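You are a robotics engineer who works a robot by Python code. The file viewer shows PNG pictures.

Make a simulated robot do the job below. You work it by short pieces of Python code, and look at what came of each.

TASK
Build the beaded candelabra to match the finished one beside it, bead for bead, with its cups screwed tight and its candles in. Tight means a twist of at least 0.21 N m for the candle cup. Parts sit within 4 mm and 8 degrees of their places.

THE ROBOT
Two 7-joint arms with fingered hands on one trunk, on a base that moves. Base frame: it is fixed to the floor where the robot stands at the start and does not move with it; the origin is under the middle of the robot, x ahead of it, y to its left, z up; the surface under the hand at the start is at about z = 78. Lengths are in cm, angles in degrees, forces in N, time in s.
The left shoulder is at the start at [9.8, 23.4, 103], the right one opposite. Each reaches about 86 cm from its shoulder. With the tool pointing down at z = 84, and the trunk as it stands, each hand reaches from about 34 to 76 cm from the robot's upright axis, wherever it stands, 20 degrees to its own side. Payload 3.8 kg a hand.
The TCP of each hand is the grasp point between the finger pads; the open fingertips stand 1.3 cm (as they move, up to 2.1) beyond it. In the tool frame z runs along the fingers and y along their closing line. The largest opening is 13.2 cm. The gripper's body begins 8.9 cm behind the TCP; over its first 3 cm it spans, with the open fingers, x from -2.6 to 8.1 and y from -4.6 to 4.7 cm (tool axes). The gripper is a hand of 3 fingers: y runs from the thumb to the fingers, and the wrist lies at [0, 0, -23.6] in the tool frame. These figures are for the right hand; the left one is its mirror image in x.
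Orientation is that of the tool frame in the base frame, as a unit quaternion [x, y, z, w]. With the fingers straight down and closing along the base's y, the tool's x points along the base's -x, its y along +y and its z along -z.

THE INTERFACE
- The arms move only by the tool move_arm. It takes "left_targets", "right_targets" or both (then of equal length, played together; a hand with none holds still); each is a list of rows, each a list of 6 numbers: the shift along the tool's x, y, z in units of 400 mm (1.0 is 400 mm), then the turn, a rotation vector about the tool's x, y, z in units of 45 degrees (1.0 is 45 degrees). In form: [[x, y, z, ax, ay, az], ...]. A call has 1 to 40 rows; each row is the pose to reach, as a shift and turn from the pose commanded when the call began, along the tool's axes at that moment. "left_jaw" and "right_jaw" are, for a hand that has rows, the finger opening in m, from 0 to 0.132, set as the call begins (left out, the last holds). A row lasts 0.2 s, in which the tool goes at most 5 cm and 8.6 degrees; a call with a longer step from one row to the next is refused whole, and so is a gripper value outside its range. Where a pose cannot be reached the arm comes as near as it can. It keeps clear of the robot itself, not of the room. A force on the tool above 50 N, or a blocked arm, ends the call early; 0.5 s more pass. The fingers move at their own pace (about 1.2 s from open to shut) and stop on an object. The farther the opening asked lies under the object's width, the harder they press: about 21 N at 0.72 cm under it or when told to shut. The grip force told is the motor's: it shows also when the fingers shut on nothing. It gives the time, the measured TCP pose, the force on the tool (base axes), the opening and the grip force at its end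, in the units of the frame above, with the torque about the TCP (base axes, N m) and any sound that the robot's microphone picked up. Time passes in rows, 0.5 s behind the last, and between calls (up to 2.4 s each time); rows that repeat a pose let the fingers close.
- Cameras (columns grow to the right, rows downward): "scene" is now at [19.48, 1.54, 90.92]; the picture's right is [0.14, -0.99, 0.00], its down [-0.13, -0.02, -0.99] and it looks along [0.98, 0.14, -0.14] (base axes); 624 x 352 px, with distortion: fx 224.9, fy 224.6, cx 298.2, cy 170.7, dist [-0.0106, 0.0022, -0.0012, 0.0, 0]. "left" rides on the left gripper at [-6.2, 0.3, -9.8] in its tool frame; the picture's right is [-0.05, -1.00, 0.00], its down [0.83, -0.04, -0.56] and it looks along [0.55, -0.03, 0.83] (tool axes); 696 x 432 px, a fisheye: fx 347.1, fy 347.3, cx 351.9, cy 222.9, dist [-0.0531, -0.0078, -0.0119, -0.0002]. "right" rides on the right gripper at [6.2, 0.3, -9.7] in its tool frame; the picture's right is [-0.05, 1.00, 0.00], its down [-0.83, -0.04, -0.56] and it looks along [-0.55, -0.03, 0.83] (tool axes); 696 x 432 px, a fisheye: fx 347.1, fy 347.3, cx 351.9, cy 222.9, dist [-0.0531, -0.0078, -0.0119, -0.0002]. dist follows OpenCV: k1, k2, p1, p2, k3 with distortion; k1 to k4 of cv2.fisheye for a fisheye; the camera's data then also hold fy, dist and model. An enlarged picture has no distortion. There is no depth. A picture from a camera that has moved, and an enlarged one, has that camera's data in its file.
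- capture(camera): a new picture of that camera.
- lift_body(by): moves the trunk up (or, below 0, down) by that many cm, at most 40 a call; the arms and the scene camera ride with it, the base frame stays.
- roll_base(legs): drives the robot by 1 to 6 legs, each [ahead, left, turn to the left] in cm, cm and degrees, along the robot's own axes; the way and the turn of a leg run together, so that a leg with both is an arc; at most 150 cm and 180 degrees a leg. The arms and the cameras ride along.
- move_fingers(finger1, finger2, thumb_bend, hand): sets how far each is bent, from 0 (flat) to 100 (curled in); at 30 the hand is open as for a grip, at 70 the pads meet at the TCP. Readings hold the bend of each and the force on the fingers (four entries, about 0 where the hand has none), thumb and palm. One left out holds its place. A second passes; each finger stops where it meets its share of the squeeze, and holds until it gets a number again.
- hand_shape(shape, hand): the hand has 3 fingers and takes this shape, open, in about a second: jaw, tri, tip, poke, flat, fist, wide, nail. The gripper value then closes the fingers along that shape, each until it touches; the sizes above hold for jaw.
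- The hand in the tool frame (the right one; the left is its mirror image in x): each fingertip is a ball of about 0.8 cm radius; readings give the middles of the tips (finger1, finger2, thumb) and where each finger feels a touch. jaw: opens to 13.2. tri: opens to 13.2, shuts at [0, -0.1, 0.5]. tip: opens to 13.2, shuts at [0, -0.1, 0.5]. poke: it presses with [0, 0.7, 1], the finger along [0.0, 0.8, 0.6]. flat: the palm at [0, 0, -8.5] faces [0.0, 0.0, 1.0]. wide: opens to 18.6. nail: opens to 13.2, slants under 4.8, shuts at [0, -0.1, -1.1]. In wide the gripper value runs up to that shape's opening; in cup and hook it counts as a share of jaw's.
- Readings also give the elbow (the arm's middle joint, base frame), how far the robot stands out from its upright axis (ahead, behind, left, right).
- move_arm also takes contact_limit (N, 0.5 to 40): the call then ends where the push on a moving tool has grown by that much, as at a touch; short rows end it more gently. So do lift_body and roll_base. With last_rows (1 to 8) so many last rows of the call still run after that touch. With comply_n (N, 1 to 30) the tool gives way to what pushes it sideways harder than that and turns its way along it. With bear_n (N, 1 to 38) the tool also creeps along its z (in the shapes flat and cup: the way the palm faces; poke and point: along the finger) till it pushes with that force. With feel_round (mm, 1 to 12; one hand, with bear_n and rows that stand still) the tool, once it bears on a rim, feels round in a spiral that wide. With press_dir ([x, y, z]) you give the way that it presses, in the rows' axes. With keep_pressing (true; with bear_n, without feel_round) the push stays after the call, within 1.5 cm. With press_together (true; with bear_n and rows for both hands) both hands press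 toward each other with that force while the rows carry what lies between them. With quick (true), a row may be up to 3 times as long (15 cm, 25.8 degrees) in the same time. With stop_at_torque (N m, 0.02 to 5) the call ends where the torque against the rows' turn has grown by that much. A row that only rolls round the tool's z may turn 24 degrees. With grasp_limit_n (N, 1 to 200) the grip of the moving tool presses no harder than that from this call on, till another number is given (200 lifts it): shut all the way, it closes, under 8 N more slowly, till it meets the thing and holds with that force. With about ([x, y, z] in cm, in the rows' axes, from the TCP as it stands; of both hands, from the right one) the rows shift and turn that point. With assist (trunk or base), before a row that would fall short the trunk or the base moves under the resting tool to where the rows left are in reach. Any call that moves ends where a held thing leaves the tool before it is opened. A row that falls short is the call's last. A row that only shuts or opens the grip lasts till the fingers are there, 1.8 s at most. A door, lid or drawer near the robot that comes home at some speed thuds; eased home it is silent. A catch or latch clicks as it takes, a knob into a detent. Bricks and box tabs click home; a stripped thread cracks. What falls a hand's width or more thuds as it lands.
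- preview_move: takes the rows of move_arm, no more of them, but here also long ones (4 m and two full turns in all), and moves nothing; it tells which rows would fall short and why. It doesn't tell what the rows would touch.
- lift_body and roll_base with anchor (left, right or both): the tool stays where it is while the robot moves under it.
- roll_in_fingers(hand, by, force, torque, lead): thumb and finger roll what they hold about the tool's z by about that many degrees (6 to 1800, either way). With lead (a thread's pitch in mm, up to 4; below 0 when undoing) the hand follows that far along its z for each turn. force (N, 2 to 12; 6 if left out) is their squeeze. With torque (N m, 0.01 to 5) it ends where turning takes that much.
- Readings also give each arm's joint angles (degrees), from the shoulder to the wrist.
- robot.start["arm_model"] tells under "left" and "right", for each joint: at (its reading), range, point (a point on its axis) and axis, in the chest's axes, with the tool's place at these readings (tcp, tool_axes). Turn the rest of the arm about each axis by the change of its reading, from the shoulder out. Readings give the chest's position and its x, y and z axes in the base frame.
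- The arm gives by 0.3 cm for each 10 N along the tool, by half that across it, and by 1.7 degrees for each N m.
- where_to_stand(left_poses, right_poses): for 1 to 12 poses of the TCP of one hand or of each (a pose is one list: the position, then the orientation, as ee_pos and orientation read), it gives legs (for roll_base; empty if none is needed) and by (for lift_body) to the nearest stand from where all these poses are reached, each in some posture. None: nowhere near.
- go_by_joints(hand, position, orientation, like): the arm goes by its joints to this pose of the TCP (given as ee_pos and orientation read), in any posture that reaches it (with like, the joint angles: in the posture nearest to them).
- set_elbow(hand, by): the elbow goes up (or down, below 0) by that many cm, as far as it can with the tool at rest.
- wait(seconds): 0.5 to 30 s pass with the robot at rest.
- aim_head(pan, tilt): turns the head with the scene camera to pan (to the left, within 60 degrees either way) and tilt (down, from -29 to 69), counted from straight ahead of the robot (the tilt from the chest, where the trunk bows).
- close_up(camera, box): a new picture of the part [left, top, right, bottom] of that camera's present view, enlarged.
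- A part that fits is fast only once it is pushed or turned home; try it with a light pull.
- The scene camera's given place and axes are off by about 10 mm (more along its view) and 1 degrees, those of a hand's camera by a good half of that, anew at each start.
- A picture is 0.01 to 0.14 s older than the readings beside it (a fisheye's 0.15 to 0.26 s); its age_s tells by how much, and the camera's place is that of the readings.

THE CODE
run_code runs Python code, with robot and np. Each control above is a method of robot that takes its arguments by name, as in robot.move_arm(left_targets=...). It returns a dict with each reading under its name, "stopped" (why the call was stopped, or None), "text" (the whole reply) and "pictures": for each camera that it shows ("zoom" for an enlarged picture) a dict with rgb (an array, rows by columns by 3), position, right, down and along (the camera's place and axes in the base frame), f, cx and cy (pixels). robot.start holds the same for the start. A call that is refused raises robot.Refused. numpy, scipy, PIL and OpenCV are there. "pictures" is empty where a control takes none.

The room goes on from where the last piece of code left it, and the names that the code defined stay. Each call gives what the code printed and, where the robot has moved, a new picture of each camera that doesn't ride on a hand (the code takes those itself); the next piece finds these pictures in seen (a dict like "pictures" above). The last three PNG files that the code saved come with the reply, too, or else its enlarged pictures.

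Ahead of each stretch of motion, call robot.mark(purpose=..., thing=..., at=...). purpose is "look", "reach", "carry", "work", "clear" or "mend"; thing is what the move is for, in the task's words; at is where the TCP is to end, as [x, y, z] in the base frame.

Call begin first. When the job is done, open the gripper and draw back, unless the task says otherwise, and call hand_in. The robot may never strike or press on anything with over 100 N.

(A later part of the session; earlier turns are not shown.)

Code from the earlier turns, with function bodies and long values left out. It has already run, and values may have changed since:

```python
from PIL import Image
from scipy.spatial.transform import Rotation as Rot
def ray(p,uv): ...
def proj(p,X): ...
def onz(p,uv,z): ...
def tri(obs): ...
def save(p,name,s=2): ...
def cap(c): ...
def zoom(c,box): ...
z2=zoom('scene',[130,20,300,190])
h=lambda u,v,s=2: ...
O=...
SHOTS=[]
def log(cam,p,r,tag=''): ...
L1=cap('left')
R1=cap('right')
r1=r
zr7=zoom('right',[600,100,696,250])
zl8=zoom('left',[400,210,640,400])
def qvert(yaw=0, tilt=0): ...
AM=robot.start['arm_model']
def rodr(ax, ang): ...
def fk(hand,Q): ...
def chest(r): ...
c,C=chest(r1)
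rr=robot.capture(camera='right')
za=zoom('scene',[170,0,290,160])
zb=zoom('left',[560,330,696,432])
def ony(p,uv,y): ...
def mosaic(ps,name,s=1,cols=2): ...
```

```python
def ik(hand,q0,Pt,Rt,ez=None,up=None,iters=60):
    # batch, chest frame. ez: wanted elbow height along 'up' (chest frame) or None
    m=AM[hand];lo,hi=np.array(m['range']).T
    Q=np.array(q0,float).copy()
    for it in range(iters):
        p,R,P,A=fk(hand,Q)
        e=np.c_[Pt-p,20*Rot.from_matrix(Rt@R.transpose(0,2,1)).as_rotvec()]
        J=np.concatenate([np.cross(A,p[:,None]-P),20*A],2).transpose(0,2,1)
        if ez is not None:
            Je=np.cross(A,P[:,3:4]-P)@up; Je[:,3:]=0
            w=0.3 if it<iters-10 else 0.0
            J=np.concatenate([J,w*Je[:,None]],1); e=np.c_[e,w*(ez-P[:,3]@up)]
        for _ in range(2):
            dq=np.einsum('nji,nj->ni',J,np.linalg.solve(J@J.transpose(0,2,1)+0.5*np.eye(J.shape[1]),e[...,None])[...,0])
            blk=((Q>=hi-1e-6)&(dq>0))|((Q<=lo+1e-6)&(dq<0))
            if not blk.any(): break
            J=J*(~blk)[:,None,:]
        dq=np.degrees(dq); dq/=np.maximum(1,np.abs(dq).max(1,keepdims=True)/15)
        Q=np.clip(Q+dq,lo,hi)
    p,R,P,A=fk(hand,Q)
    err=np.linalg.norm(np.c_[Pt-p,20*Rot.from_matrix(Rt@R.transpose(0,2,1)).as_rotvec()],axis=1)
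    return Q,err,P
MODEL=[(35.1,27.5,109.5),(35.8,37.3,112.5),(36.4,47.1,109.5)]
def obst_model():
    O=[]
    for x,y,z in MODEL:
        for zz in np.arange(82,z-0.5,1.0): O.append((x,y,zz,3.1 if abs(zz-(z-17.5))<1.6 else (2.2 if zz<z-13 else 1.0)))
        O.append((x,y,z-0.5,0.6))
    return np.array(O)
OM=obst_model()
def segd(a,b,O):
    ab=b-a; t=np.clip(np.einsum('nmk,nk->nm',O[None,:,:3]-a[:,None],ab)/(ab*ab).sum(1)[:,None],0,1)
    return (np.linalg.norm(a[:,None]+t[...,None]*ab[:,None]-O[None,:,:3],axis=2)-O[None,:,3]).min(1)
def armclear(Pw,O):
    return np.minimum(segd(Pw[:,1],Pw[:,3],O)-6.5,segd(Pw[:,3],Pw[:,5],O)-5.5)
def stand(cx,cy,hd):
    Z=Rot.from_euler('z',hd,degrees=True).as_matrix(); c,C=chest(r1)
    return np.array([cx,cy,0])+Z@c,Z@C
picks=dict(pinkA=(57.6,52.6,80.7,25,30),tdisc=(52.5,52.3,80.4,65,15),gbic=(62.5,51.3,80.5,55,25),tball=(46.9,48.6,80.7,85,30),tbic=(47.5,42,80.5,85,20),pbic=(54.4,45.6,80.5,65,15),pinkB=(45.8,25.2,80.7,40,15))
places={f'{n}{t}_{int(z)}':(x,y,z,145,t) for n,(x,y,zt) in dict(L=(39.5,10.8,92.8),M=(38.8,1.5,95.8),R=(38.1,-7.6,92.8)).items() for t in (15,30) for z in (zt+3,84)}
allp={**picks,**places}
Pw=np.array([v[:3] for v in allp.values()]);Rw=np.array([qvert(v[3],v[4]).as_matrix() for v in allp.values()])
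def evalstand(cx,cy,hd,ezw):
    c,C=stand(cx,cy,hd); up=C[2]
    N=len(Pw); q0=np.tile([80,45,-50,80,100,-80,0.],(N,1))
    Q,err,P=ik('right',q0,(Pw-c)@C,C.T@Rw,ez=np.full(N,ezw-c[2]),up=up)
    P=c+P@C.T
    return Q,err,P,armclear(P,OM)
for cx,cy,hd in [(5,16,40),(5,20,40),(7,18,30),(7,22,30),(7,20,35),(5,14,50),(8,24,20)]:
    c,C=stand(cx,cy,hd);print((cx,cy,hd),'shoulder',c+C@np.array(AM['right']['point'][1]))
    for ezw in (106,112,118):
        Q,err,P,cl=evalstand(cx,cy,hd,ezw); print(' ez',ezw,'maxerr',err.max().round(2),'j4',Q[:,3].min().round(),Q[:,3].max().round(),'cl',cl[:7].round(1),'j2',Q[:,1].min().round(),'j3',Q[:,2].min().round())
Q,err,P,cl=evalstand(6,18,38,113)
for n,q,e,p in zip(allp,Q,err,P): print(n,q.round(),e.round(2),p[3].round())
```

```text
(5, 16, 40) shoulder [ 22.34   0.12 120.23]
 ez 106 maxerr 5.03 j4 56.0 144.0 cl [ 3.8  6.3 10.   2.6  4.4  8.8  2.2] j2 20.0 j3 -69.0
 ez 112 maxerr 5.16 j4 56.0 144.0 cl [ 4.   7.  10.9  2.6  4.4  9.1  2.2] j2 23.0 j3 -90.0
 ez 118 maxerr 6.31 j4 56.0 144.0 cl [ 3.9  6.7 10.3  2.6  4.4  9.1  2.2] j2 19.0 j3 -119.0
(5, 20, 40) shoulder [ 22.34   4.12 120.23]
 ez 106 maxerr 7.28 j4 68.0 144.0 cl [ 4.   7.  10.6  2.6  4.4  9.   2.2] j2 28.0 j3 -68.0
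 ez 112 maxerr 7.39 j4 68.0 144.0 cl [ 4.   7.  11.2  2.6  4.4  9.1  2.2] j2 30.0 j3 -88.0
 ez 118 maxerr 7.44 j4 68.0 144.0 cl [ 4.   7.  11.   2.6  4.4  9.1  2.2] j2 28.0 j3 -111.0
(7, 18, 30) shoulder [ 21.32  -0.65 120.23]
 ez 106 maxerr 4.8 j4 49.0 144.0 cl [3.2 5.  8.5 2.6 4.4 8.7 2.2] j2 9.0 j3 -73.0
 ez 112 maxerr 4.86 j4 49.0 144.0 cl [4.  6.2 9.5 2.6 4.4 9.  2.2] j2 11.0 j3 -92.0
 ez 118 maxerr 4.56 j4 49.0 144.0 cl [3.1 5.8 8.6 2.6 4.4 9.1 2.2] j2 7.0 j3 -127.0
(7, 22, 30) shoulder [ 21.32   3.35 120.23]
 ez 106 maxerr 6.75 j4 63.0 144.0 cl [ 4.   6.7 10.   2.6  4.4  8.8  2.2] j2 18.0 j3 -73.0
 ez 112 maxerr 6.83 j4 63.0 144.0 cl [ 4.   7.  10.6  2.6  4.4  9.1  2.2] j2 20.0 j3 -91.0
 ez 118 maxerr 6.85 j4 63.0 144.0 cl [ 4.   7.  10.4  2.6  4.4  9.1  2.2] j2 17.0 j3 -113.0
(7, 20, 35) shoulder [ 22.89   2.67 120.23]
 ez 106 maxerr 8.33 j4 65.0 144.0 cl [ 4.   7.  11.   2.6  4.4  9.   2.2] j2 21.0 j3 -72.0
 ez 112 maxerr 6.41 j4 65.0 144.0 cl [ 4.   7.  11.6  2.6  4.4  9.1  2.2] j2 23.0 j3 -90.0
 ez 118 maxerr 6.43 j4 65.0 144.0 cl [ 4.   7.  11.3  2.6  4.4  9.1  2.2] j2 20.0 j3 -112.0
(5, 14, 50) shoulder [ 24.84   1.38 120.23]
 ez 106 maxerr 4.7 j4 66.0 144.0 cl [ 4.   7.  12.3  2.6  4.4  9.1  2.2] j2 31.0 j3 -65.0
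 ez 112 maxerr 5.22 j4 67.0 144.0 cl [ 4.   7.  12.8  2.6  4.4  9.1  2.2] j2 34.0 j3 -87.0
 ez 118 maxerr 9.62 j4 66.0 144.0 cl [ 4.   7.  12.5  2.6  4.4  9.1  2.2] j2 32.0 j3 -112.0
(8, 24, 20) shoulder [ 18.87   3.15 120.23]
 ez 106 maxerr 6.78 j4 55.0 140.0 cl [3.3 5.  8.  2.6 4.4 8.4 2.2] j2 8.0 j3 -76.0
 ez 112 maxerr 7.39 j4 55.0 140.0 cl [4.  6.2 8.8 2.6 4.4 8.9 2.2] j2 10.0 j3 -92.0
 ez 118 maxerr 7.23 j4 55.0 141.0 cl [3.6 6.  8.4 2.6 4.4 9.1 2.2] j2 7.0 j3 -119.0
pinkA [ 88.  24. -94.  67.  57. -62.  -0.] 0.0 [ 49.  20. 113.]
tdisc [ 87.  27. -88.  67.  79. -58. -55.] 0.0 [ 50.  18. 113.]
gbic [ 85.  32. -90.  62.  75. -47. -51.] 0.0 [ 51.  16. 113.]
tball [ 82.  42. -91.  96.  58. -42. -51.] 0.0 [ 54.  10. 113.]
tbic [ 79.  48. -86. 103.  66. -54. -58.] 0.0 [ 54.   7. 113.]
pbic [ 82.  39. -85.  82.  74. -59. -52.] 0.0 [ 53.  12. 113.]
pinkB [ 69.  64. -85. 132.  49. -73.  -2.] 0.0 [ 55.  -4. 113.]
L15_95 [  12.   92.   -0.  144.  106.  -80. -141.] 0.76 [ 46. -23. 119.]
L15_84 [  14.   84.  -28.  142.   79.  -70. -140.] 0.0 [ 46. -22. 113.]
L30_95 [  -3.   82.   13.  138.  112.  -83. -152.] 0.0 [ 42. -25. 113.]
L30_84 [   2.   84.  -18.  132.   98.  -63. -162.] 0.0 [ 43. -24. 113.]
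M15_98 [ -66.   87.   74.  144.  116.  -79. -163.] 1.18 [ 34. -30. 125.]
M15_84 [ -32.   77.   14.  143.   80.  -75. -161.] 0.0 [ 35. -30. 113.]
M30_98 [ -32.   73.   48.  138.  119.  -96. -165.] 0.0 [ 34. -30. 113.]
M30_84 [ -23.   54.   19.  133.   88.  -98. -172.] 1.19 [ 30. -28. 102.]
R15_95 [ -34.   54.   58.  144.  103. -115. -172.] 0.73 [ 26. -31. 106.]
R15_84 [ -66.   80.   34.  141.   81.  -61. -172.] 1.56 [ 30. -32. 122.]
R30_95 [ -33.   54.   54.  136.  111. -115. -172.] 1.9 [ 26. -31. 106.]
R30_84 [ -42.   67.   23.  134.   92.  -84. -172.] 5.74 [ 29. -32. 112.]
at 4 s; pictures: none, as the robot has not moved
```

```python
import itertools,time
lo,hi=np.array(AM['right']['range']).T
def solve_many(c,C,poses,ezs,hand='right'):
    # returns arrays [npose, nez]
    P_=np.array([p[:3] for p in poses],float);R_=np.array([qvert(p[3],p[4]).as_matrix() for p in poses])
    n=len(poses);k=len(ezs)
    P_=np.repeat(P_,k,0);R_=np.repeat(R_,k,0);ez=np.tile(ezs,n)
    q0=np.tile([60,50,-50,100,90,-80,-50.],(n*k,1))
    Q,err,P=ik(hand,q0,(P_-c)@C,C.T@R_,ez=ez-c[2],up=C[2],iters=45)
    P=c+P@C.T
    mar=np.minimum(Q-lo,hi-Q).min(1)
    return Q.reshape(n,k,7),err.reshape(n,k),mar.reshape(n,k),armclear(P,OM).reshape(n,k),P[:,3].reshape(n,k,3)
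pk=[(57.6,52.6,80.7,30,30),(52.5,52.3,80.4,55,15),(62.5,51.3,80.5,50,25),(46.9,48.6,80.7,80,30),(47.5,42,80.5,75,15)]
RODS=dict(L=(39.5,10.8,92.8),M=(38.8,1.5,95.8),R=(38.1,-7.6,92.8))
yaws=[20,45,90,125,145]
t0=time.time()
for cx,cy,hd in [(8,14,20),(8,18,20),(8,22,15),(7,12,30),(7,15,30),(5,10,40),(5,13,40),(3,16,40),(3,8,50),(9,28,5),(0,12,50)]:
    c,C=stand(cx,cy,hd)
    Q,err,mar,cl,E=solve_many(c,C,pk,[112.])
    print((cx,cy,hd),'S',(c+C@np.array(AM['right']['point'][1])).round(1),'err',err[:,0].round(1),'j4',Q[:,0,3].round(),'mar',mar[:,0].round(),'cl',cl[:,0].round(1))
    for t in (15,30):
        s=''
        for n,(x,y,zt) in RODS.items():
            ps=[(x,y,z,yw,t) for yw in yaws for z in (zt+3,84)]
            Q,err,mar,cl,E=solve_many(c,C,ps,[112.,120.])
            sc=np.where(err<0.1,mar,-1).max(1).reshape(-1,2).min(1)
            s+=f'   {n} '+str(sc.round().astype(int))
        print('   tilt',t,s)
print(time.time()-t0)
```

```text
(8, 14, 20) S [ 18.9  -6.9 120.2] err [1.4 1.7 2.6 0.  0. ] j4 [17. 17.  7. 71. 74.] mar [ 2.  5.  2. 34. 37.] cl [-3.5 -2.4  1.   1.6  3.4]
   tilt 15    L [-1 -1 -1  5 10]   M [-1 -1 -1  0  3]   R [-1 -1 -1  1  3]
   tilt 30    L [-1 -1 -1  9 16]   M [-1 -1 -1  6  4]   R [-1 -1  0  3 -1]
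(8, 18, 20) S [ 18.9  -2.9 120.2] err [0. 0. 0. 0. 0.] j4 [42. 37. 22. 82. 84.] mar [20. 19. 18. 42. 45.] cl [1.4 1.5 2.5 1.6 3.4]
   tilt 15    L [-1 -1 -1  2  6]   M [-1 -1 -1  0  3]   R [-1 -1 -1  4 -1]
   tilt 30    L [-1 -1 -1  7 11]   M [-1 -1 -1  8 -1]   R [-1 -1  4 -1 -1]
(8, 22, 15) S [ 17.    0.3 120.2] err [0. 0. 0. 0. 0.] j4 [52. 48. 35. 86. 88.] mar [23. 23. 24. 43. 46.] cl [2.2 2.5 4.4 1.6 3.4]
   tilt 15    L [-1 -1 -1  4  8]   M [-1 -1  0  4  6]   R [-1 -1  5  3 -1]
   tilt 30    L [-1 -1 -1 10  3]   M [-1 -1  3  5 -1]   R [-1 -1 11 -1 -1]
(7, 12, 30) S [ 21.3  -6.6 120.2] err [0.  0.4 1.3 0.  0. ] j4 [21. 16. 17. 75. 79.] mar [14. 13.  2. 44. 47.] cl [-2.1 -1.7  2.7  1.6  3.4]
   tilt 15    L [-1 -1 -1  1  5]   M [-1 -1 -1  0 -1]   R [-1 -1 -1 -1  0]
   tilt 30    L [-1 -1 -1  4 11]   M [-1 -1 -1  3  7]   R [-1 -1 -1  5 -1]
(7, 15, 30) S [ 21.3  -3.6 120.2] err [0. 0. 0. 0. 0.] j4 [46. 41. 33. 83. 86.] mar [29. 28. 31. 49. 52.] cl [3.  3.3 6.2 1.6 3.4]
   tilt 15    L [-1 -1 -1 -1  3]   M [-1 -1 -1 -1  0]   R [-1 -1 -1 -1  0]
   tilt 30    L [-1 -1 -1  3 10]   M [-1 -1 -1  4  2]   R [-1 -1 -1  0 -1]
(5, 10, 40) S [ 22.3  -5.9 120.2] err [0. 0. 0. 0. 0.] j4 [35. 29. 15. 79. 82.] mar [31. 27. 12. 54. 54.] cl [1.5 1.4 2.5 1.6 3.4]
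   tilt 15    L [-1 -1 -1 -1  3]   M [-1 -1 -1 -1  0]   R [-1 -1 -1 -1 -1]
   tilt 30    L [-1 -1 -1  3 10]   M [-1 -1 -1  1  7]   R [-1 -1 -1  3 -1]
(5, 13, 40) S [ 22.3  -2.9 120.2] err [0. 0. 0. 0. 0.] j4 [52. 49. 43. 87. 90.] mar [41. 41. 41. 57. 53.] cl [4.4 5.  8.4 1.6 3.4]
   tilt 15    L [-1 -1 -1 -1  1]   M [-1 -1 -1 -1 -1]   R [-1 -1 -1 -1 -1]
   tilt 30    L [-1 -1 -1  2  8]   M [-1 -1 -1  2  2]   R [-1 -1 -1 -1 -1]
(3, 16, 40) S [ 20.3   0.1 120.2] err [0. 0. 0. 0. 0.] j4 [60. 57. 50. 91. 94.] mar [48. 47. 48. 53. 50.] cl [4.4 5.4 8.6 1.6 3.4]
   tilt 15    L [-1 -1 -1  0  3]   M [-1 -1 -1 -1  2]   R [-1 -1 -1  1 -1]
   tilt 30    L [-1 -1 -1  6  9]   M [-1 -1 -1  7 -1]   R [-1 -1  3 -1 -1]
(3, 8, 50) S [ 22.8  -4.6 120.2] err [0. 0. 0. 0. 0.] j4 [45. 41. 35. 84. 86.] mar [43. 39. 33. 60. 53.] cl [3.5 3.9 7.3 1.6 3.4]
   tilt 15    L [-1 -1 -1 -1  2]   M [-1 -1 -1 -1 -1]   R [-1 -1 -1 -1 -1]
   tilt 30    L [-1 -1 -1  3  9]   M [-1 -1 -1 -1  5]   R [-1 -1 -1  2 -1]
(9, 28, 5) S [ 14.1   5.  120.2] err [0. 0. 0. 0. 0.] j4 [61. 58. 45. 91. 92.] mar [23. 23. 24. 42. 44.] cl [2.2 2.6 4.4 1.6 3.4]
   tilt 15    L [-1 -1  2  9  9]   M [-1  0  7 10 -1]   R [ 1  6 15 -1 -1]
   tilt 30    L [-1 -1  5  9 -1]   M [-1 -1 12 -1 -1]   R [-1  6  5 -1 -1]
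(0, 12, 50) S [ 19.8  -0.6 120.2] err [0. 0. 0. 0. 0.] j4 [56. 53. 45. 89. 91.] mar [54. 51. 43. 55. 53.] cl [4.1 4.6 7.6 1.6 3.4]
   tilt 15    L [-1 -1 -1  2  6]   M [-1 -1 -1 -1  2]   R [-1 -1 -1  0 -1]
   tilt 30    L [-1 -1 -1  7 10]   M [-1 -1 -1  6 -1]   R [-1 -1  1 -1 -1]
5.083643913269043
at 4 s; pictures: none, as the robot has not moved
```

```python
pk=[(57.6,52.6,80.7,30,25),(52.5,52.3,80.4,55,15),(62.5,51.3,80.5,55,25),(46.9,48.6,80.7,95,25),(47.5,42,80.5,90,15),(45.8,25.2,80.7,60,15)]
def armclear(Pw,O):
    m=Pw[:,3]+0.6*(Pw[:,5]-Pw[:,3])
    return np.minimum(np.minimum(segd(Pw[:,1],Pw[:,3],O)-6.5,segd(Pw[:,3],m,O)-5.7),segd(m,Pw[:,5],O)-4.7)
yaws=[90,110,120,130]
for cx,cy,hd in [(9,28,5),(9,25,5),(8,26,10),(8,23,10),(6,26,12),(6,23,15),(6,20,20),(5,23,20),(4,20,25),(7,29,5),(9,30,0),(3,20,30)]:
    c,C=stand(cx,cy,hd)
    Q,err,mar,cl,E=solve_many(c,C,pk,[108.,114.,120.])
    print((cx,cy,hd),'S',(c+C@np.array(AM['right']['point'][1])).round(1),'err',err.min(1).max().round(1),'j4',Q[:,1,3].round(),'cl',cl[:,0].round(1),cl[:,1].round(1))
    for t in (15,25):
        s=''
        for n,(x,y,zt) in RODS.items():
            ps=[(x,y,z,yw,t) for yw in yaws for z in (zt+3,84)]
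            Q,err,mar,cl,E=solve_many(c,C,ps,[110.,116.,122.])
            sc=np.where(err<0.1,mar,-1).max(1).reshape(-1,2).min(1)
            s+=f'   {n} '+str(sc.round().astype(int))
        print('   tilt',t,s)
```

```text
(9, 28, 5) S [ 14.1   5.  120.2] err 0.0 j4 [ 55.  58.  44.  82.  90. 121.] cl [1.2 1.6 3.8 4.6 5.1 5.1] [2.3 2.8 4.6 5.1 5.5 5.1]
   tilt 15    L [ 2  7  8 10]   M [ 7 10 11  6]   R [16  4 -1 -1]
   tilt 25    L [ 4 10 13 11]   M [11 12  3 -1]   R [12 -1 -1 -1]
(9, 25, 5) S [ 14.1   2.  120.2] err 0.0 j4 [ 42.  46.  26.  76.  84. 118.] cl [-0.9 -0.3  0.4  4.3  5.   5.1] [0.2 1.  0.4 4.7 5.3 5.1]
   tilt 15    L [ 2  7  9 11]   M [ 4  8  9 10]   R [12 11  2 -1]
   tilt 25    L [ 3  9 12 15]   M [ 7 12  9  1]   R [17  0 -1 -1]
(8, 26, 10) S [ 15.1   3.6 120.2] err 0.0 j4 [ 53.  56.  42.  81.  89. 121.] cl [1.3 1.8 4.2 4.9 5.4 5.1] [2.3 2.9 4.9 5.4 5.7 5.1]
   tilt 15    L [1 5 7 8]   M [ 5  8  9 10]   R [12  8 -1 -1]
   tilt 25    L [ 1  8 11 14]   M [ 8 13  7 -1]   R [15 -1 -1 -1]
(8, 23, 10) S [ 15.1   0.6 120.2] err 0.0 j4 [ 38.  42.  21.  74.  83. 118.] cl [-1.2 -0.4 -0.4  4.6  5.3  5.1] [-0.1  0.9 -0.2  4.9  5.6  5.1]
   tilt 15    L [1 5 7 9]   M [2 5 7 8]   R [ 9 12  6 -1]
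   tilt 25    L [ 1  7 11 14]   M [ 5 10 12  4]   R [13  4 -1 -1]
(6, 26, 12) S [ 13.9   3.8 120.2] err 0.0 j4 [ 50.  53.  37.  79.  87. 119.] cl [0.3 0.7 2.6 4.4 5.  5.1] [1.4 2.  3.3 4.8 5.3 5.1]
   tilt 15    L [ 3  7  9 11]   M [ 7 10 11  8]   R [15  7 -1 -1]
   tilt 25    L [ 4 10 14 13]   M [10 15  6 -1]   R [15 -1 -1 -1]
(6, 23, 15) S [ 15.    1.3 120.2] err 0.0 j4 [ 42.  46.  28.  76.  84. 119.] cl [-0.4  0.2  1.5  4.7  5.3  5.1] [0.6 1.5 1.6 5.  5.6 5.1]
   tilt 15    L [1 5 7 9]   M [3 7 8 9]   R [10 13  5 -1]
   tilt 25    L [ 1  8 11 14]   M [ 6 12 12  3]   R [13  3 -1 -1]
(6, 20, 20) S [ 16.9  -0.9 120.2] err 0.0 j4 [ 38.  42.  25.  74.  83. 119.] cl [-0.4  0.3  1.9  5.2  5.7  5.1] [0.5 1.5 1.3 5.5 5.7 5.1]
   tilt 15    L [-1  2  5  6]   M [0 3 4 5]   R [4 7 9 2]
   tilt 25    L [-1  4  8 11]   M [ 1  7 10  9]   R [ 7  8  0 -1]
(5, 23, 20) S [ 15.9   2.1 120.2] err 0.0 j4 [ 50.  53.  39.  80.  88. 121.] cl [1.3 1.7 4.3 5.2 5.7 5.1] [2.2 2.9 4.8 5.5 5.7 5.1]
   tilt 15    L [0 4 6 8]   M [3 7 8 9]   R [ 8 11  4 -1]
   tilt 25    L [ 0  7 10 12]   M [ 5 11 11  3]   R [13  2 -1 -1]
(4, 20, 25) S [ 16.6   0.2 120.2] err 0.0 j4 [ 43.  46.  32.  77.  85. 120.] cl [0.5 1.1 3.4 5.3 5.7 5.1] [1.4 2.2 3.7 5.5 5.7 5.1]
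   tilt 15    L [-1  3  5  7]   M [1 4 6 7]   R [4 8 9 0]
   tilt 25    L [-1  5  8 11]   M [ 2  8 11  7]   R [ 8  6 -1 -1]
(7, 29, 5) S [ 12.1   6.  120.2] err 0.0 j4 [ 53.  55.  38.  80.  87. 118.] cl [-0.3  0.1  1.5  3.8  4.3  5.1] [1.  1.5 2.4 4.2 4.7 5.1]
   tilt 15    L [ 7 11 13 14]   M [11 14 11  2]   R [20  2 -1 -1]
   tilt 25    L [ 8 14 17  8]   M [15  9  1 -1]   R [10 -1 -1 -1]
(9, 30, 0) S [ 12.1   6.7 120.2] err 0.0 j4 [ 55.  57.  40.  81.  88. 119.] cl [-0.   0.4  2.   3.8  4.3  5.1] [1.3 1.8 2.8 4.2 4.7 5.1]
   tilt 15    L [ 6 11 13 14]   M [11 14 10  0]   R [20  0 -1 -1]
   tilt 25    L [ 8 14 16  6]   M [15  8  0 -1]   R [ 9 -1 -1 -1]
(3, 20, 30) S [ 17.3   1.4 120.2] err 0.0 j4 [ 51.  54.  43.  81.  89. 123.] cl [2.2 2.7 5.8 5.5 5.7 5.1] [3.  3.7 6.2 5.5 5.7 5.1]
   tilt 15    L [-1  2  4  5]   M [0 3 5 7]   R [ 4  7  7 -1]
   tilt 25    L [ 0  5  7 10]   M [ 1  8 10  6]   R [ 8  4 -1 -1]
at 4 s; pictures: none, as the robot has not moved
```

```python
print(proj(zl8,seen['scene']['position'])*2)
def rows_to(p0,R0,poses):
    out=[]
    for p,R in poses:
        out.append(list(R0.inv().apply(np.array(p)-p0)/40)+list(np.degrees((R0.inv()*R).as_rotvec())/45))
    return [[float(x) for x in r_] for r_ in out]
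p0=np.array(r1['right_ee_pos']);Rc=Rot.from_quat(r1['right_orientation'])
def prev(st_,seq):
    cx,cy,hd=st_;Z=Rot.from_euler('z',hd,degrees=True)
    poses=[(Z.inv().apply(np.array(s[:3])-[cx,cy,0]),Z.inv()*qvert(s[3],s[4])) for s in seq]
    t=robot.preview_move(right_targets=rows_to(p0,Rc,poses))['text']
    return t.split('right fingertips')[0]
S=(7.5,27,12)
print('pinkA-M',prev(S,[(57.6,52.6,95,30,25),(57.6,52.6,80.7,30,25),(57.6,52.6,88,30,25),(52,20,98,90,25),(38.8,1.5,99,115,25),(38.8,1.5,83,115,25)]))
print('tdisc-M',prev(S,[(52.5,52.3,95,55,15),(52.5,52.3,80.4,55,15),(52.5,52.3,88,55,15),(52,20,98,90,15),(38.8,1.5,99,125,15),(38.8,1.5,85,125,15)]))
print('gbic-M',prev(S,[(62.5,51.3,90,55,25),(62.5,51.3,80.4,55,25),(62.5,51.3,88,55,25),(52,20,98,90,25),(38.8,1.5,99,120,25),(38.8,1.5,87,120,25)]))
print('tball-L',prev(S,[(46.9,48.6,90,95,25),(46.9,48.6,80.4,95,25),(46.9,48.6,88,95,25),(52,20,98,110,25),(39.5,10.8,96,128,25),(39.5,10.8,82.5,128,25)]))
print('R',prev(S,[(52,20,98,90,20),(38.1,-7.6,96,90,20),(38.1,-7.6,82.5,90,20)]))
print('vert',prev(S,[(52,20,98,60,0),(39.5,10.8,97,60,0),(39.5,10.8,88,60,0),(39.5,10.8,99,60,0),(38.8,1.5,99,60,0),(38.8,1.5,90,60,0),(38.8,1.5,99,60,0),(38.1,-7.6,96,40,0),(38.1,-7.6,88,40,0),(60,-27,95,0,0),(60,-27,80,0,0)]))
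```

```text
[[769.6 824.1]]
pinkA-M every row is in reach

tdisc-M every row is in reach

gbic-M right hand would fall short: row 6 (row 6: joint 3, 7 at its end (1 is at the shoulder); short by 7.1 cm and 1.0 degrees; another posture of the arm reaches the last pose; with assist the robot looks for a place from which the rows are in reach)

tball-L every row is in reach

R every row is in reach

vert every row is in reach
at 4 s; pictures: scene
```

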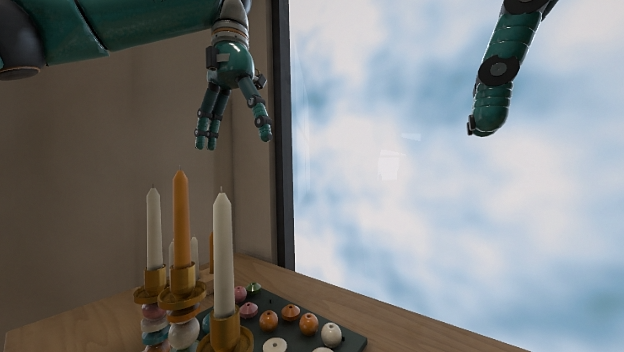

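```python
WH=dict(left=(696,432),right=(696,432),scene=(624,352))
POSE_ID=[0]
for s in SHOTS:
    s['pid']=0 if s['tag'] in('L0','zl1','zl2','zl3','R0','zr1','zr2','zr3','S0','z0a','z0b','z0c','zr4','zr5','zr6','zl5','zl6','zl7') else (1 if s['tag'] in('s1','z1','z2','z3','z4','z5','z6','z7','z8') else 2)
    s['stand']=0
POSE_ID[0]=2; STAND=[0]
def addshot(cam,p,tag):
    SHOTS.append(dict(cam=cam,p=p,tag=tag,pid=POSE_ID[0],stand=STAND[0])); return p
def look(cam,X,size,tag='',base=None):
    b=base if base is not None else cap(cam)
    uv=proj(b,X)[0]; d=np.linalg.norm(np.array(X)-b['position']); r_=max(size/2/d*b['f'],12)
    W,H=WH[cam]
    box=[max(0,uv[0]-r_),max(0,uv[1]-r_),min(W,uv[0]+r_),min(H,uv[1]+r_)]
    if box[2]-box[0]<8 or box[3]-box[1]<8: return None
    return addshot(cam,zoom(cam,box),tag)
for X,sz,tag in [((39,1.5,82),30,'work'),((39.5,10.8,88),9,'rodL'),((38.8,1.5,90),8,'rodM'),((38.1,-7.6,88),8,'rodR'),((57,-18,80),24,'cups'),((52,42,80),20,'tray'),((28,0,78),22,'tab'),((55,5,78),24,'tab2')]:
    look('right',X,sz,'r1'+tag,R1)
for X,sz,tag in [((39,1.5,84),26,'work'),((50,30,80),22,'tray1'),((50,47,80),22,'tray2'),((36,37,81),30,'model'),((52,68,86),18,'candles')]:
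    look('left',X,sz,'l1'+tag,L1)
robot.mark(purpose='reach',thing='beads on the mat (stand for the right arm)',at=[43.9,32.5,114.5])
# straight way and turn run together, so the leg is given along the half-turned axes
a=np.radians(6);v=np.array([7.5,27.0]);k=a/np.sin(a)
leg=[float(k*(v[0]*np.cos(a)+v[1]*np.sin(a))),float(k*(-v[0]*np.sin(a)+v[1]*np.cos(a))),12.0]
print(leg)
r=robot.roll_base(legs=[[8.0,26.6,12.0]]); print(r['text'])
```

```text
[10.299997756471198, 26.115833562267934, 12.0]
t: 6.8
left_ee_pos: [41.13, 72.24, 117.23]
left_orientation: [-0.104, 0.995, 0.0, 0.0]
left_force: [0.3, 0.0, 0.3]
left_torque: [0.03, 0.03, -0.02]
left_width: 13.18
left_gripper_force: 0.1
left_shape: jaw
left_bend: [30.0, 30.0, 30.0]
left_finger forces: [0.0, 0.0, 0.0, 0.0, 0.0, 0.0]
left_fingertips: [[-1.22, 7.43, 0.53], [1.23, 7.39, 0.53], [-0.04, -7.5, 0.4]]
left_joint angles: [93.8, 81.0, -51.8, 88.9, -76.3, 115.0, -55.5]
left_elbow: [15.61, 80.28, 127.51]
right_ee_pos: [41.92, 32.69, 114.63]
right_orientation: [-0.102, 0.995, -0.001, -0.001]
right_force: [0.7, -0.4, -0.2]
right_torque: [0.01, 0.01, 0.03]
right_width: 13.19
right_gripper_force: 0.1
right_shape: jaw
right_bend: [30.0, 30.0, 30.0]
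right_finger forces: [0.0, 0.1, 0.1, 0.0, 0.0, 0.0]
right_fingertips: [[1.19, 7.38, 0.47], [-1.17, 7.42, 0.54], [0.04, -7.54, 0.53]]
right_joint angles: [102.9, 36.7, -48.9, 100.6, 104.4, -113.6, 0.6]
right_elbow: [44.8, 5.88, 125.87]
trunk travel left (down, up): [-47.4, 0.7]
robot x, y, heading: [5.21, 27.41, 11.9]
stands out: [53.2, 28.0, 56.0, 35.8]
chest position: [4.04, 27.02, 117.82]
chest axes: [[0.9667, 0.2018, -0.1573], [-0.2042, 0.9789, 0.0008], [0.1541, 0.0314, 0.9876]]
head pan, tilt: [34.4, -0.1]
at 7 s; pictures: scene, 064_zoom.png, 065_zoom.png, 066_zoom.png
```

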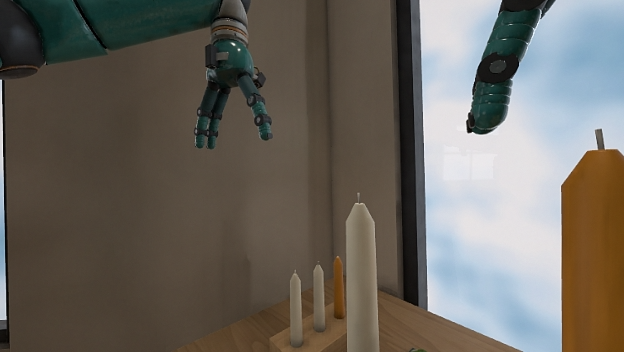

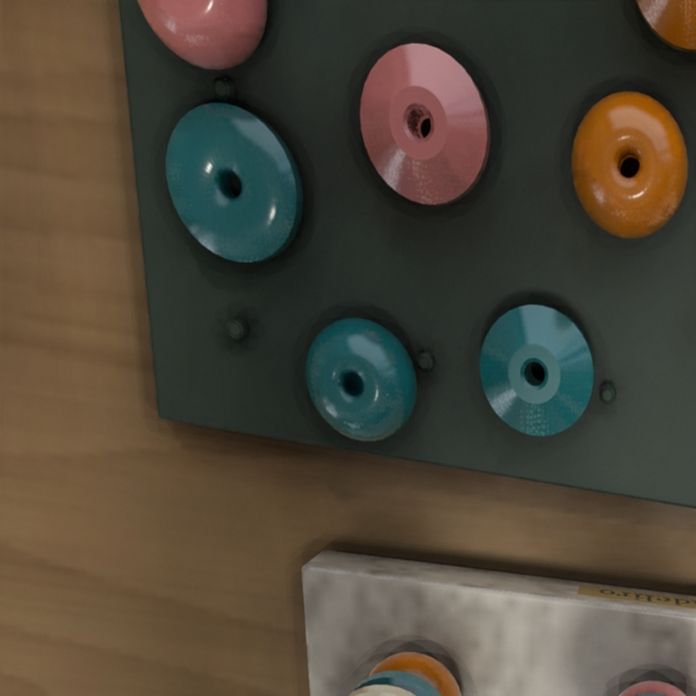

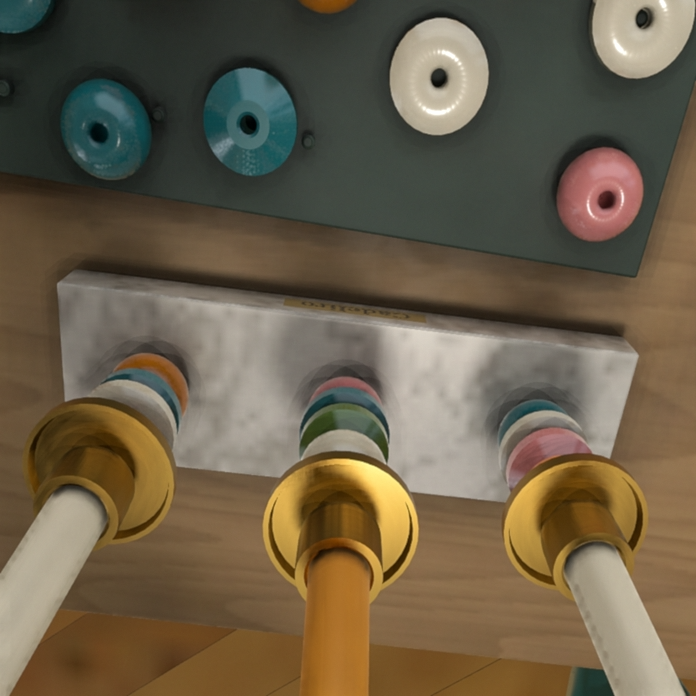

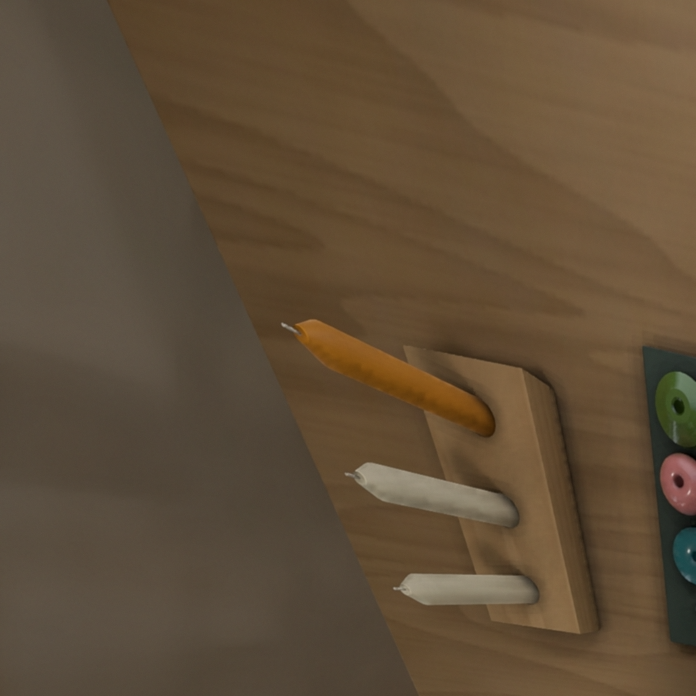

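```python
STAND[0]=1;POSE_ID[0]=3
sL=addshot('scene',cap('scene'),'sL'); rS1=r
robot.mark(purpose='look',thing='rods of the bare candelabra',at=r['right_ee_pos'])
r=robot.aim_head(pan=-55,tilt=28); print(r['head pan, tilt'],r['stopped'],r['right_ee_pos'],r['right_orientation']); rS1=r
POSE_ID[0]=4
s2=addshot('scene',cap('scene'),'s2'); R2=addshot('right',cap('right'),'R2'); L2=addshot('left',cap('left'),'L2')
print(s2['position'],s2['along'])
mosaic([R2,L2],'a.png')
for X,sz,tag in [((39,1.5,84),26,'work'),((39.5,10.8,88),12,'rodL'),((57,-18,80),24,'cups'),((52,45,80),16,'trayA'),((52,29,80),16,'trayB'),((55,8,78),24,'tab2'),((36,37,81),30,'model')]:
    look('right',X,sz,'r2'+tag,R2)
for X,sz,tag in [((50,45,80),22,'tray2'),((52,68,86),18,'candles'),((30,60,78),20,'tab')]:
    look('left',X,sz,'l2'+tag,L2)
G=lambda t:[s for s in SHOTS if s['tag']==t][-1]['p']
mosaic([G('r2trayA'),G('r2trayB')],'b.png')
```

```text
[-45.7, 28.0] None [41.87, 32.9, 114.62] [-0.102, 0.995, -0.001, -0.001]
[ 24.35  23.83 105.44] [ 0.73 -0.49 -0.47]
at 9 s; pictures: scene, a.png, b.png
```

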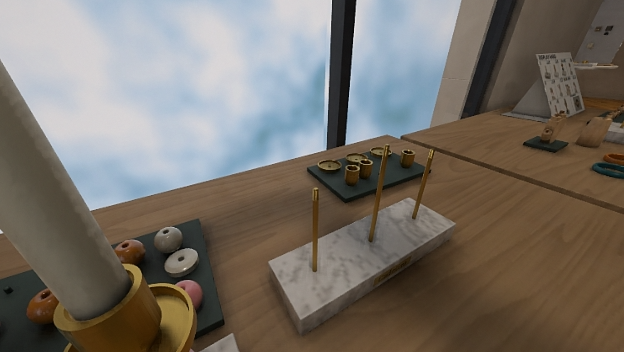

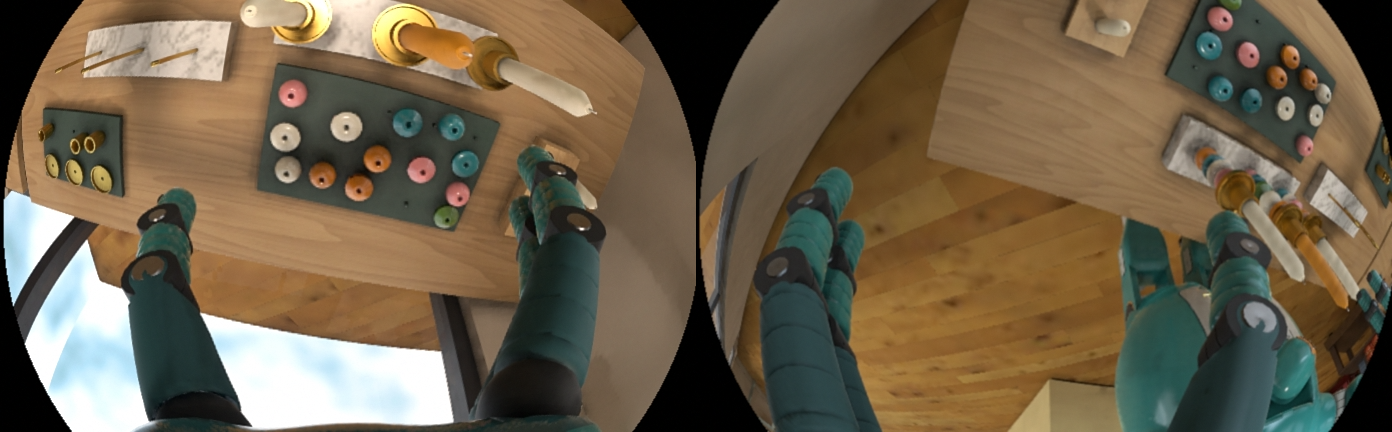

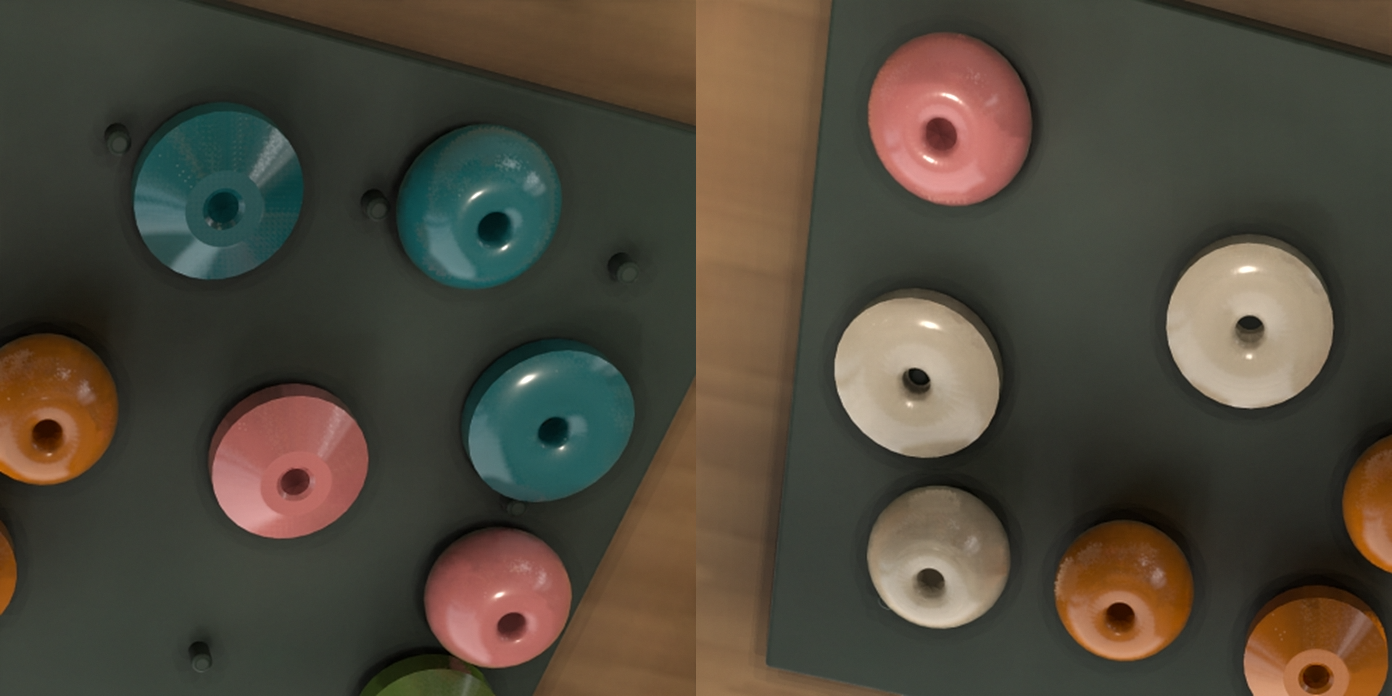

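```python
from scipy.optimize import least_squares
from scipy.sparse import lil_matrix
for X,sz,tag in [((39,1.5,87),26,'work'),((39.5,10.8,90),9,'rodL'),((38.8,1.5,93),9,'rodM'),((38.1,-7.6,90),9,'rodR'),((57,-18,80),24,'cups'),((50,15,78),20,'tab')]:
    look('scene',X,sz,'s2'+tag,s2)
SI=lambda t:[i for i,s in enumerate(SHOTS) if s['tag']==t][-1]
OBS=[]  # (name, shot index, uv, sigma in degrees)
def ob(n,t,uv,sg=0.12): OBS.append((n,SI(t),np.array(uv,float),sg))
tagof={id(s['p']):s['tag'] for s in SHOTS}
for n,o in O.items():
    for p,uv in o:
        if n.startswith('bot') or n.startswith('cup'): continue
        ob(n,tagof[id(p)],uv,0.25)
for n,uv in dict(pinkA=(137,270),tball=(384,769),tbic=(597,757),pbic=(450,462),tdisc=(233,538),modc1=(348,966),modc2=(1117,1053),matc2=(186,802)).items(): ob(n,'zl1',h(*uv))
for n,uv in dict(tbic=(222,207),tball=(494,229),pbic=(294,482),tdisc=(553,432),pinkA=(511,626),oballA=(47,435)).items(): ob(n,'r2trayA',uv)
for n,uv in dict(pinkB=(244,133),cdiscA=(554,329),cdiscB=(220,381),cball=(234,582),oballB=(424,616),obic=(620,677)).items(): ob(n,'r2trayB',uv)
for n,uv in dict(tdisc=(229,184),pbic=(420,122),oballA=(629,164),tball=(352,383),tbic=(535,372),matc2=(160,417),modc1=(303,568)).items(): ob(n,'l1tray2',uv)
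for n,uv in dict(cdiscA=(439,77),cdiscB=(643,18),pinkB=(606,199),matc=(638,276),modc2=(638,353)).items(): ob(n,'l1model',uv)
ob('gbic','zl3',h(1127,575));ob('pinkA','zl3',h(1150,845));ob('gbic','l1candles',(678,405));ob('gbic','zr7',h(733,1291));ob('pinkA','zr7',h(775,1250));ob('pinkB','zr7',h(493,1129));ob('tball','zr7',h(801,1130))
ob('tipR','zr5',h(461,1205),0.03);ob('tipL','z5',h(687,201,2.5));ob('tipM','z5',h(1235,34,2.5));ob('tipL','zr7',h(364,1102));ob('tipM','zr7',h(187,1109))
ob('tipM','zl8',h(861,70));ob('tipR','zl8',h(1035,74));ob('tipL','zl8',h(551,6))
ob('tipL','s2',(315.5,189),0.3);ob('tipM','s2',(387,146),0.3);ob('tipR','s2',(432,149),0.3)
CAL=dict(mount={c:np.zeros(6) for c in WH},pose={},stand={},X={})
def corr(s,cal=None):
    cal=cal or CAL; p=dict(s['p']); R=np.stack([p['right'],p['down'],p['along']],1)
    u,_,vt=np.linalg.svd(R);R=u@vt
    m=cal['mount'][s['cam']]; pos=p['position']+R@m[:3]; R=R@Rot.from_rotvec(m[3:]/57.3).as_matrix()
    e=cal['pose'].get((s['cam'],s['pid']))
    if e is not None: pos=pos+e[:3]; R=Rot.from_rotvec(e[3:]/57.3).as_matrix()@R
    e=cal['stand'].get(s['stand'])
    if e is not None:
        Z=Rot.from_euler('z',e[2],degrees=True).as_matrix(); c0=np.array([40,20,0.]); pos=c0+Z@(pos-c0)+[e[0],e[1],0]; R=Z@R
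    p['position']=pos;p['right'],p['down'],p['along']=R.T
    return p
PLANE={}  # point name -> plane name
def ba(ref_stand=1,sp=0.04,sr=0.07,verbose=True):
    names=sorted({o[0] for o in OBS}); names=[n for n in names if len({(SHOTS[o[1]]['cam'],SHOTS[o[1]]['pid']) for o in OBS if o[0]==n})>=2]
    obs=[o for o in OBS if o[0] in set(names)]; ni={n:i for i,n in enumerate(names)}
    cams=list(WH); pk=sorted({(SHOTS[o[1]]['cam'],SHOTS[o[1]]['pid']) for o in obs}); sk=sorted({SHOTS[o[1]]['stand'] for o in obs}); pl=sorted({PLANE[n] for n in names if n in PLANE})
    ci=np.array([cams.index(SHOTS[o[1]]['cam']) for o in obs]);pi=np.array([pk.index((SHOTS[o[1]]['cam'],SHOTS[o[1]]['pid'])) for o in obs]);si=np.array([sk.index(SHOTS[o[1]]['stand']) for o in obs]);xi=np.array([ni[o[0]] for o in obs]);sg=np.array([o[3] for o in obs])/57.3
    Rg=[];Pg=[];D=[]
    for o in obs:
        p=SHOTS[o[1]]['p'];R=np.stack([p['right'],p['down'],p['along']],1);u,_,vt=np.linalg.svd(R)
        D.append(np.linalg.solve(R,ray(p,o[2])[0]));Rg.append(u@vt);Pg.append(p['position'])
    Rg,Pg,D=map(np.array,(Rg,Pg,D));D/=np.linalg.norm(D,axis=1,keepdims=True)
    E1=np.cross(D,[0,1.,0]);E1/=np.linalg.norm(E1,axis=1,keepdims=True);E2=np.cross(D,E1)
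    X0=np.array([CAL['X'][n] if n in CAL['X'] else tri([(corr(SHOTS[o[1]]),o[2]) for o in obs if o[0]==n])[0] for n in names])
    a=18;b=a+6*len(pk);c_=b+3*len(sk);d_=c_+len(pl)
    x0=np.r_[np.concatenate([CAL['mount'][c] for c in cams]),np.concatenate([CAL['pose'].get(k,np.zeros(6)) for k in pk]),np.concatenate([CAL['stand'].get(k,np.zeros(3)) for k in sk]),[np.mean([X0[ni[n],2] for n in names if PLANE.get(n)==q]) for q in pl],X0.ravel()]
    pri=np.r_[np.concatenate([[.4,.4,.5,.45,.45,.45] if c!='scene' else [.7,.7,1.2,.8,.8,.8] for c in cams]),np.tile([sp]*3+[sr]*3,len(pk)),np.concatenate([[1e-3]*3 if k==ref_stand else [.3,.3,.3] for k in sk])]
    pn=np.array([ni[n] for n in names if n in PLANE],int);pq=np.array([pl.index(PLANE[n]) for n in names if n in PLANE],int)
    def res(x):
        m=x[:a].reshape(3,6)[ci];e=x[a:b].reshape(-1,6)[pi];s=x[b:c_].reshape(-1,3)[si];XX=x[d_:].reshape(-1,3);X=XX[xi]
        c0=np.array([40,20,0.]);X=c0+Rot.from_rotvec(np.c_[0*s[:,:2],-s[:,2]/57.3]).apply(X-c0-np.c_[s[:,:2],0*s[:,2]])
        v=X-(Pg+np.einsum('nij,nj->ni',Rg,m[:,:3])+e[:,:3])
        v=Rot.from_rotvec(-e[:,3:]/57.3).apply(v);v=np.einsum('nji,nj->ni',Rg,v);v=Rot.from_rotvec(-m[:,3:]/57.3).apply(v);v/=np.linalg.norm(v,axis=1,keepdims=True)
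        r_=np.c_[(v*E1).sum(1),(v*E2).sum(1)]/sg[:,None]
        n2=(r_**2).sum(1,keepdims=True); r_=r_*np.sqrt(4*np.log1p(n2/4)/np.maximum(n2,1e-12))
        return np.r_[r_.ravel(),x[:c_]/pri,(XX[pn,2]-x[c_:d_][pq])/0.01]
    import scipy.sparse as sps
    from scipy.sparse.linalg import spsolve
    No=len(obs);x=x0;lam=1e-3;r0=res(x)
    for it in range(25):
        rows=[];cols=[];vals=[];ar=np.arange(2*No)
        for off,idx,k in((0,ci,6),(a,pi,6),(b,si,3),(d_,xi,3)):
            cnt={0:3,a:len(pk),b:len(sk),d_:len(names)}[off]
            for j in range(k):
                dx=np.zeros_like(x);dx[off+j:off+k*cnt:k]=1e-5
                rows.append(ar);cols.append(np.repeat(off+idx*k+j,2));vals.append((res(x+dx)-r0)[:2*No]/1e-5)
        rows+= [2*No+np.arange(c_),2*No+c_+np.arange(len(pn)),2*No+c_+np.arange(len(pn))];cols+=[np.arange(c_),d_+3*pn+2,c_+pq];vals+=[1/pri,np.full(len(pn),100.),np.full(len(pn),-100.)]
        J=sps.csr_matrix((np.concatenate(vals),(np.concatenate(rows),np.concatenate(cols))),shape=(len(r0),len(x)))
        H=(J.T@J).tocsc();g=J.T@r0
        for _ in range(8):
            dx=-spsolve(H+lam*sps.identity(len(x),format='csc'),g);r1_=res(x+dx)
            if r1_@r1_<r0@r0: lam/=3;break
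            lam=lam*10+1
        else: break
        done=r0@r0-r1_@r1_<1e-2;x=x+dx;r0=r1_
        if done: break
    for i,c in enumerate(cams): CAL['mount'][c]=x[6*i:6*i+6]
    for i,k in enumerate(pk): CAL['pose'][k]=x[a+6*i:a+6*i+6]
    for i,k in enumerate(sk): CAL['stand'][k]=x[b+3*i:b+3*i+3]
    CAL['plane']=dict(zip(pl,x[c_:d_].round(3)))
    for n in names: CAL['X'][n]=x[d_+3*ni[n]:d_+3*ni[n]+3]
    rr=np.hypot(*r0[:2*No].reshape(-1,2).T);CAL['res']=list(zip(obs,rr))
    if verbose:
        I=np.zeros((len(x),18));I[:18]=np.eye(18);sd=np.sqrt(np.diag(spsolve(H,I)[:18])).reshape(3,6)
        print('obs',No,'pts',len(names),'median',np.median(rr).round(2),'>3:',(rr>3).sum(),CAL['plane'],{k:v.round(2).tolist() for k,v in CAL['stand'].items()})
        for i,c in enumerate(cams): print(c,CAL['mount'][c],'sd',sd[i])
        print('pose rms',np.sqrt((x[a:b].reshape(-1,6)**2).mean(0)))
ba()
for n,X in CAL['X'].items(): print(n,X)
print([(o[0],SHOTS[o[1]]['tag'],round(e,1)) for o,e in CAL['res'] if e>2])
mosaic([G('s2work'),G('s2rodL'),G('s2rodM'),G('s2rodR')],'a.png')
```

```text
obs 81 pts 20 median 0.28 >3: 0 {} {0: [0.01, 0.13, 0.23], 1: [-0.0, -0.0, -0.0]}
left [ 0.38 -0.65  0.6  -0.85  0.52 -0.03] sd [0.27 0.25 0.31 0.24 0.22 0.25]
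right [ 0.22  0.34 -0.71  0.43 -0.19 -0.04] sd [0.22 0.24 0.26 0.27 0.24 0.23]
scene [-0.33 -0.16  1.08  0.1  -0.67  1.11] sd [0.23 0.34 0.16 0.38 0.35 0.3 ]
pose rms [0.02 0.01 0.01 0.03 0.05 0.01]
cball [56.76 26.09 82.33]
cdiscA [49.58 33.4  80.34]
cdiscB [52.15 25.25 80.47]
gbic [61.15 50.76 81.52]
matc [41.98 22.75 78.97]
matc2 [45.   55.44 79.15]
modc1 [40.49 50.23 81.32]
modc2 [38.98 22.73 81.46]
oballA [53.38 38.27 82.27]
oballB [57.   31.05 82.27]
obic [58.33 36.46 81.67]
pbic [54.01 44.81 81.52]
pinkA [56.86 51.37 82.11]
pinkB [45.69 25.8  82.26]
tball [46.85 47.49 82.3 ]
tbic [47.48 41.33 81.53]
tdisc [52.12 51.34 80.38]
tipL [40.27 11.82 93.02]
tipM [39.48  2.33 95.64]
tipR [38.79 -7.08 93.06]
[]
at 9 s; pictures: a.png
```

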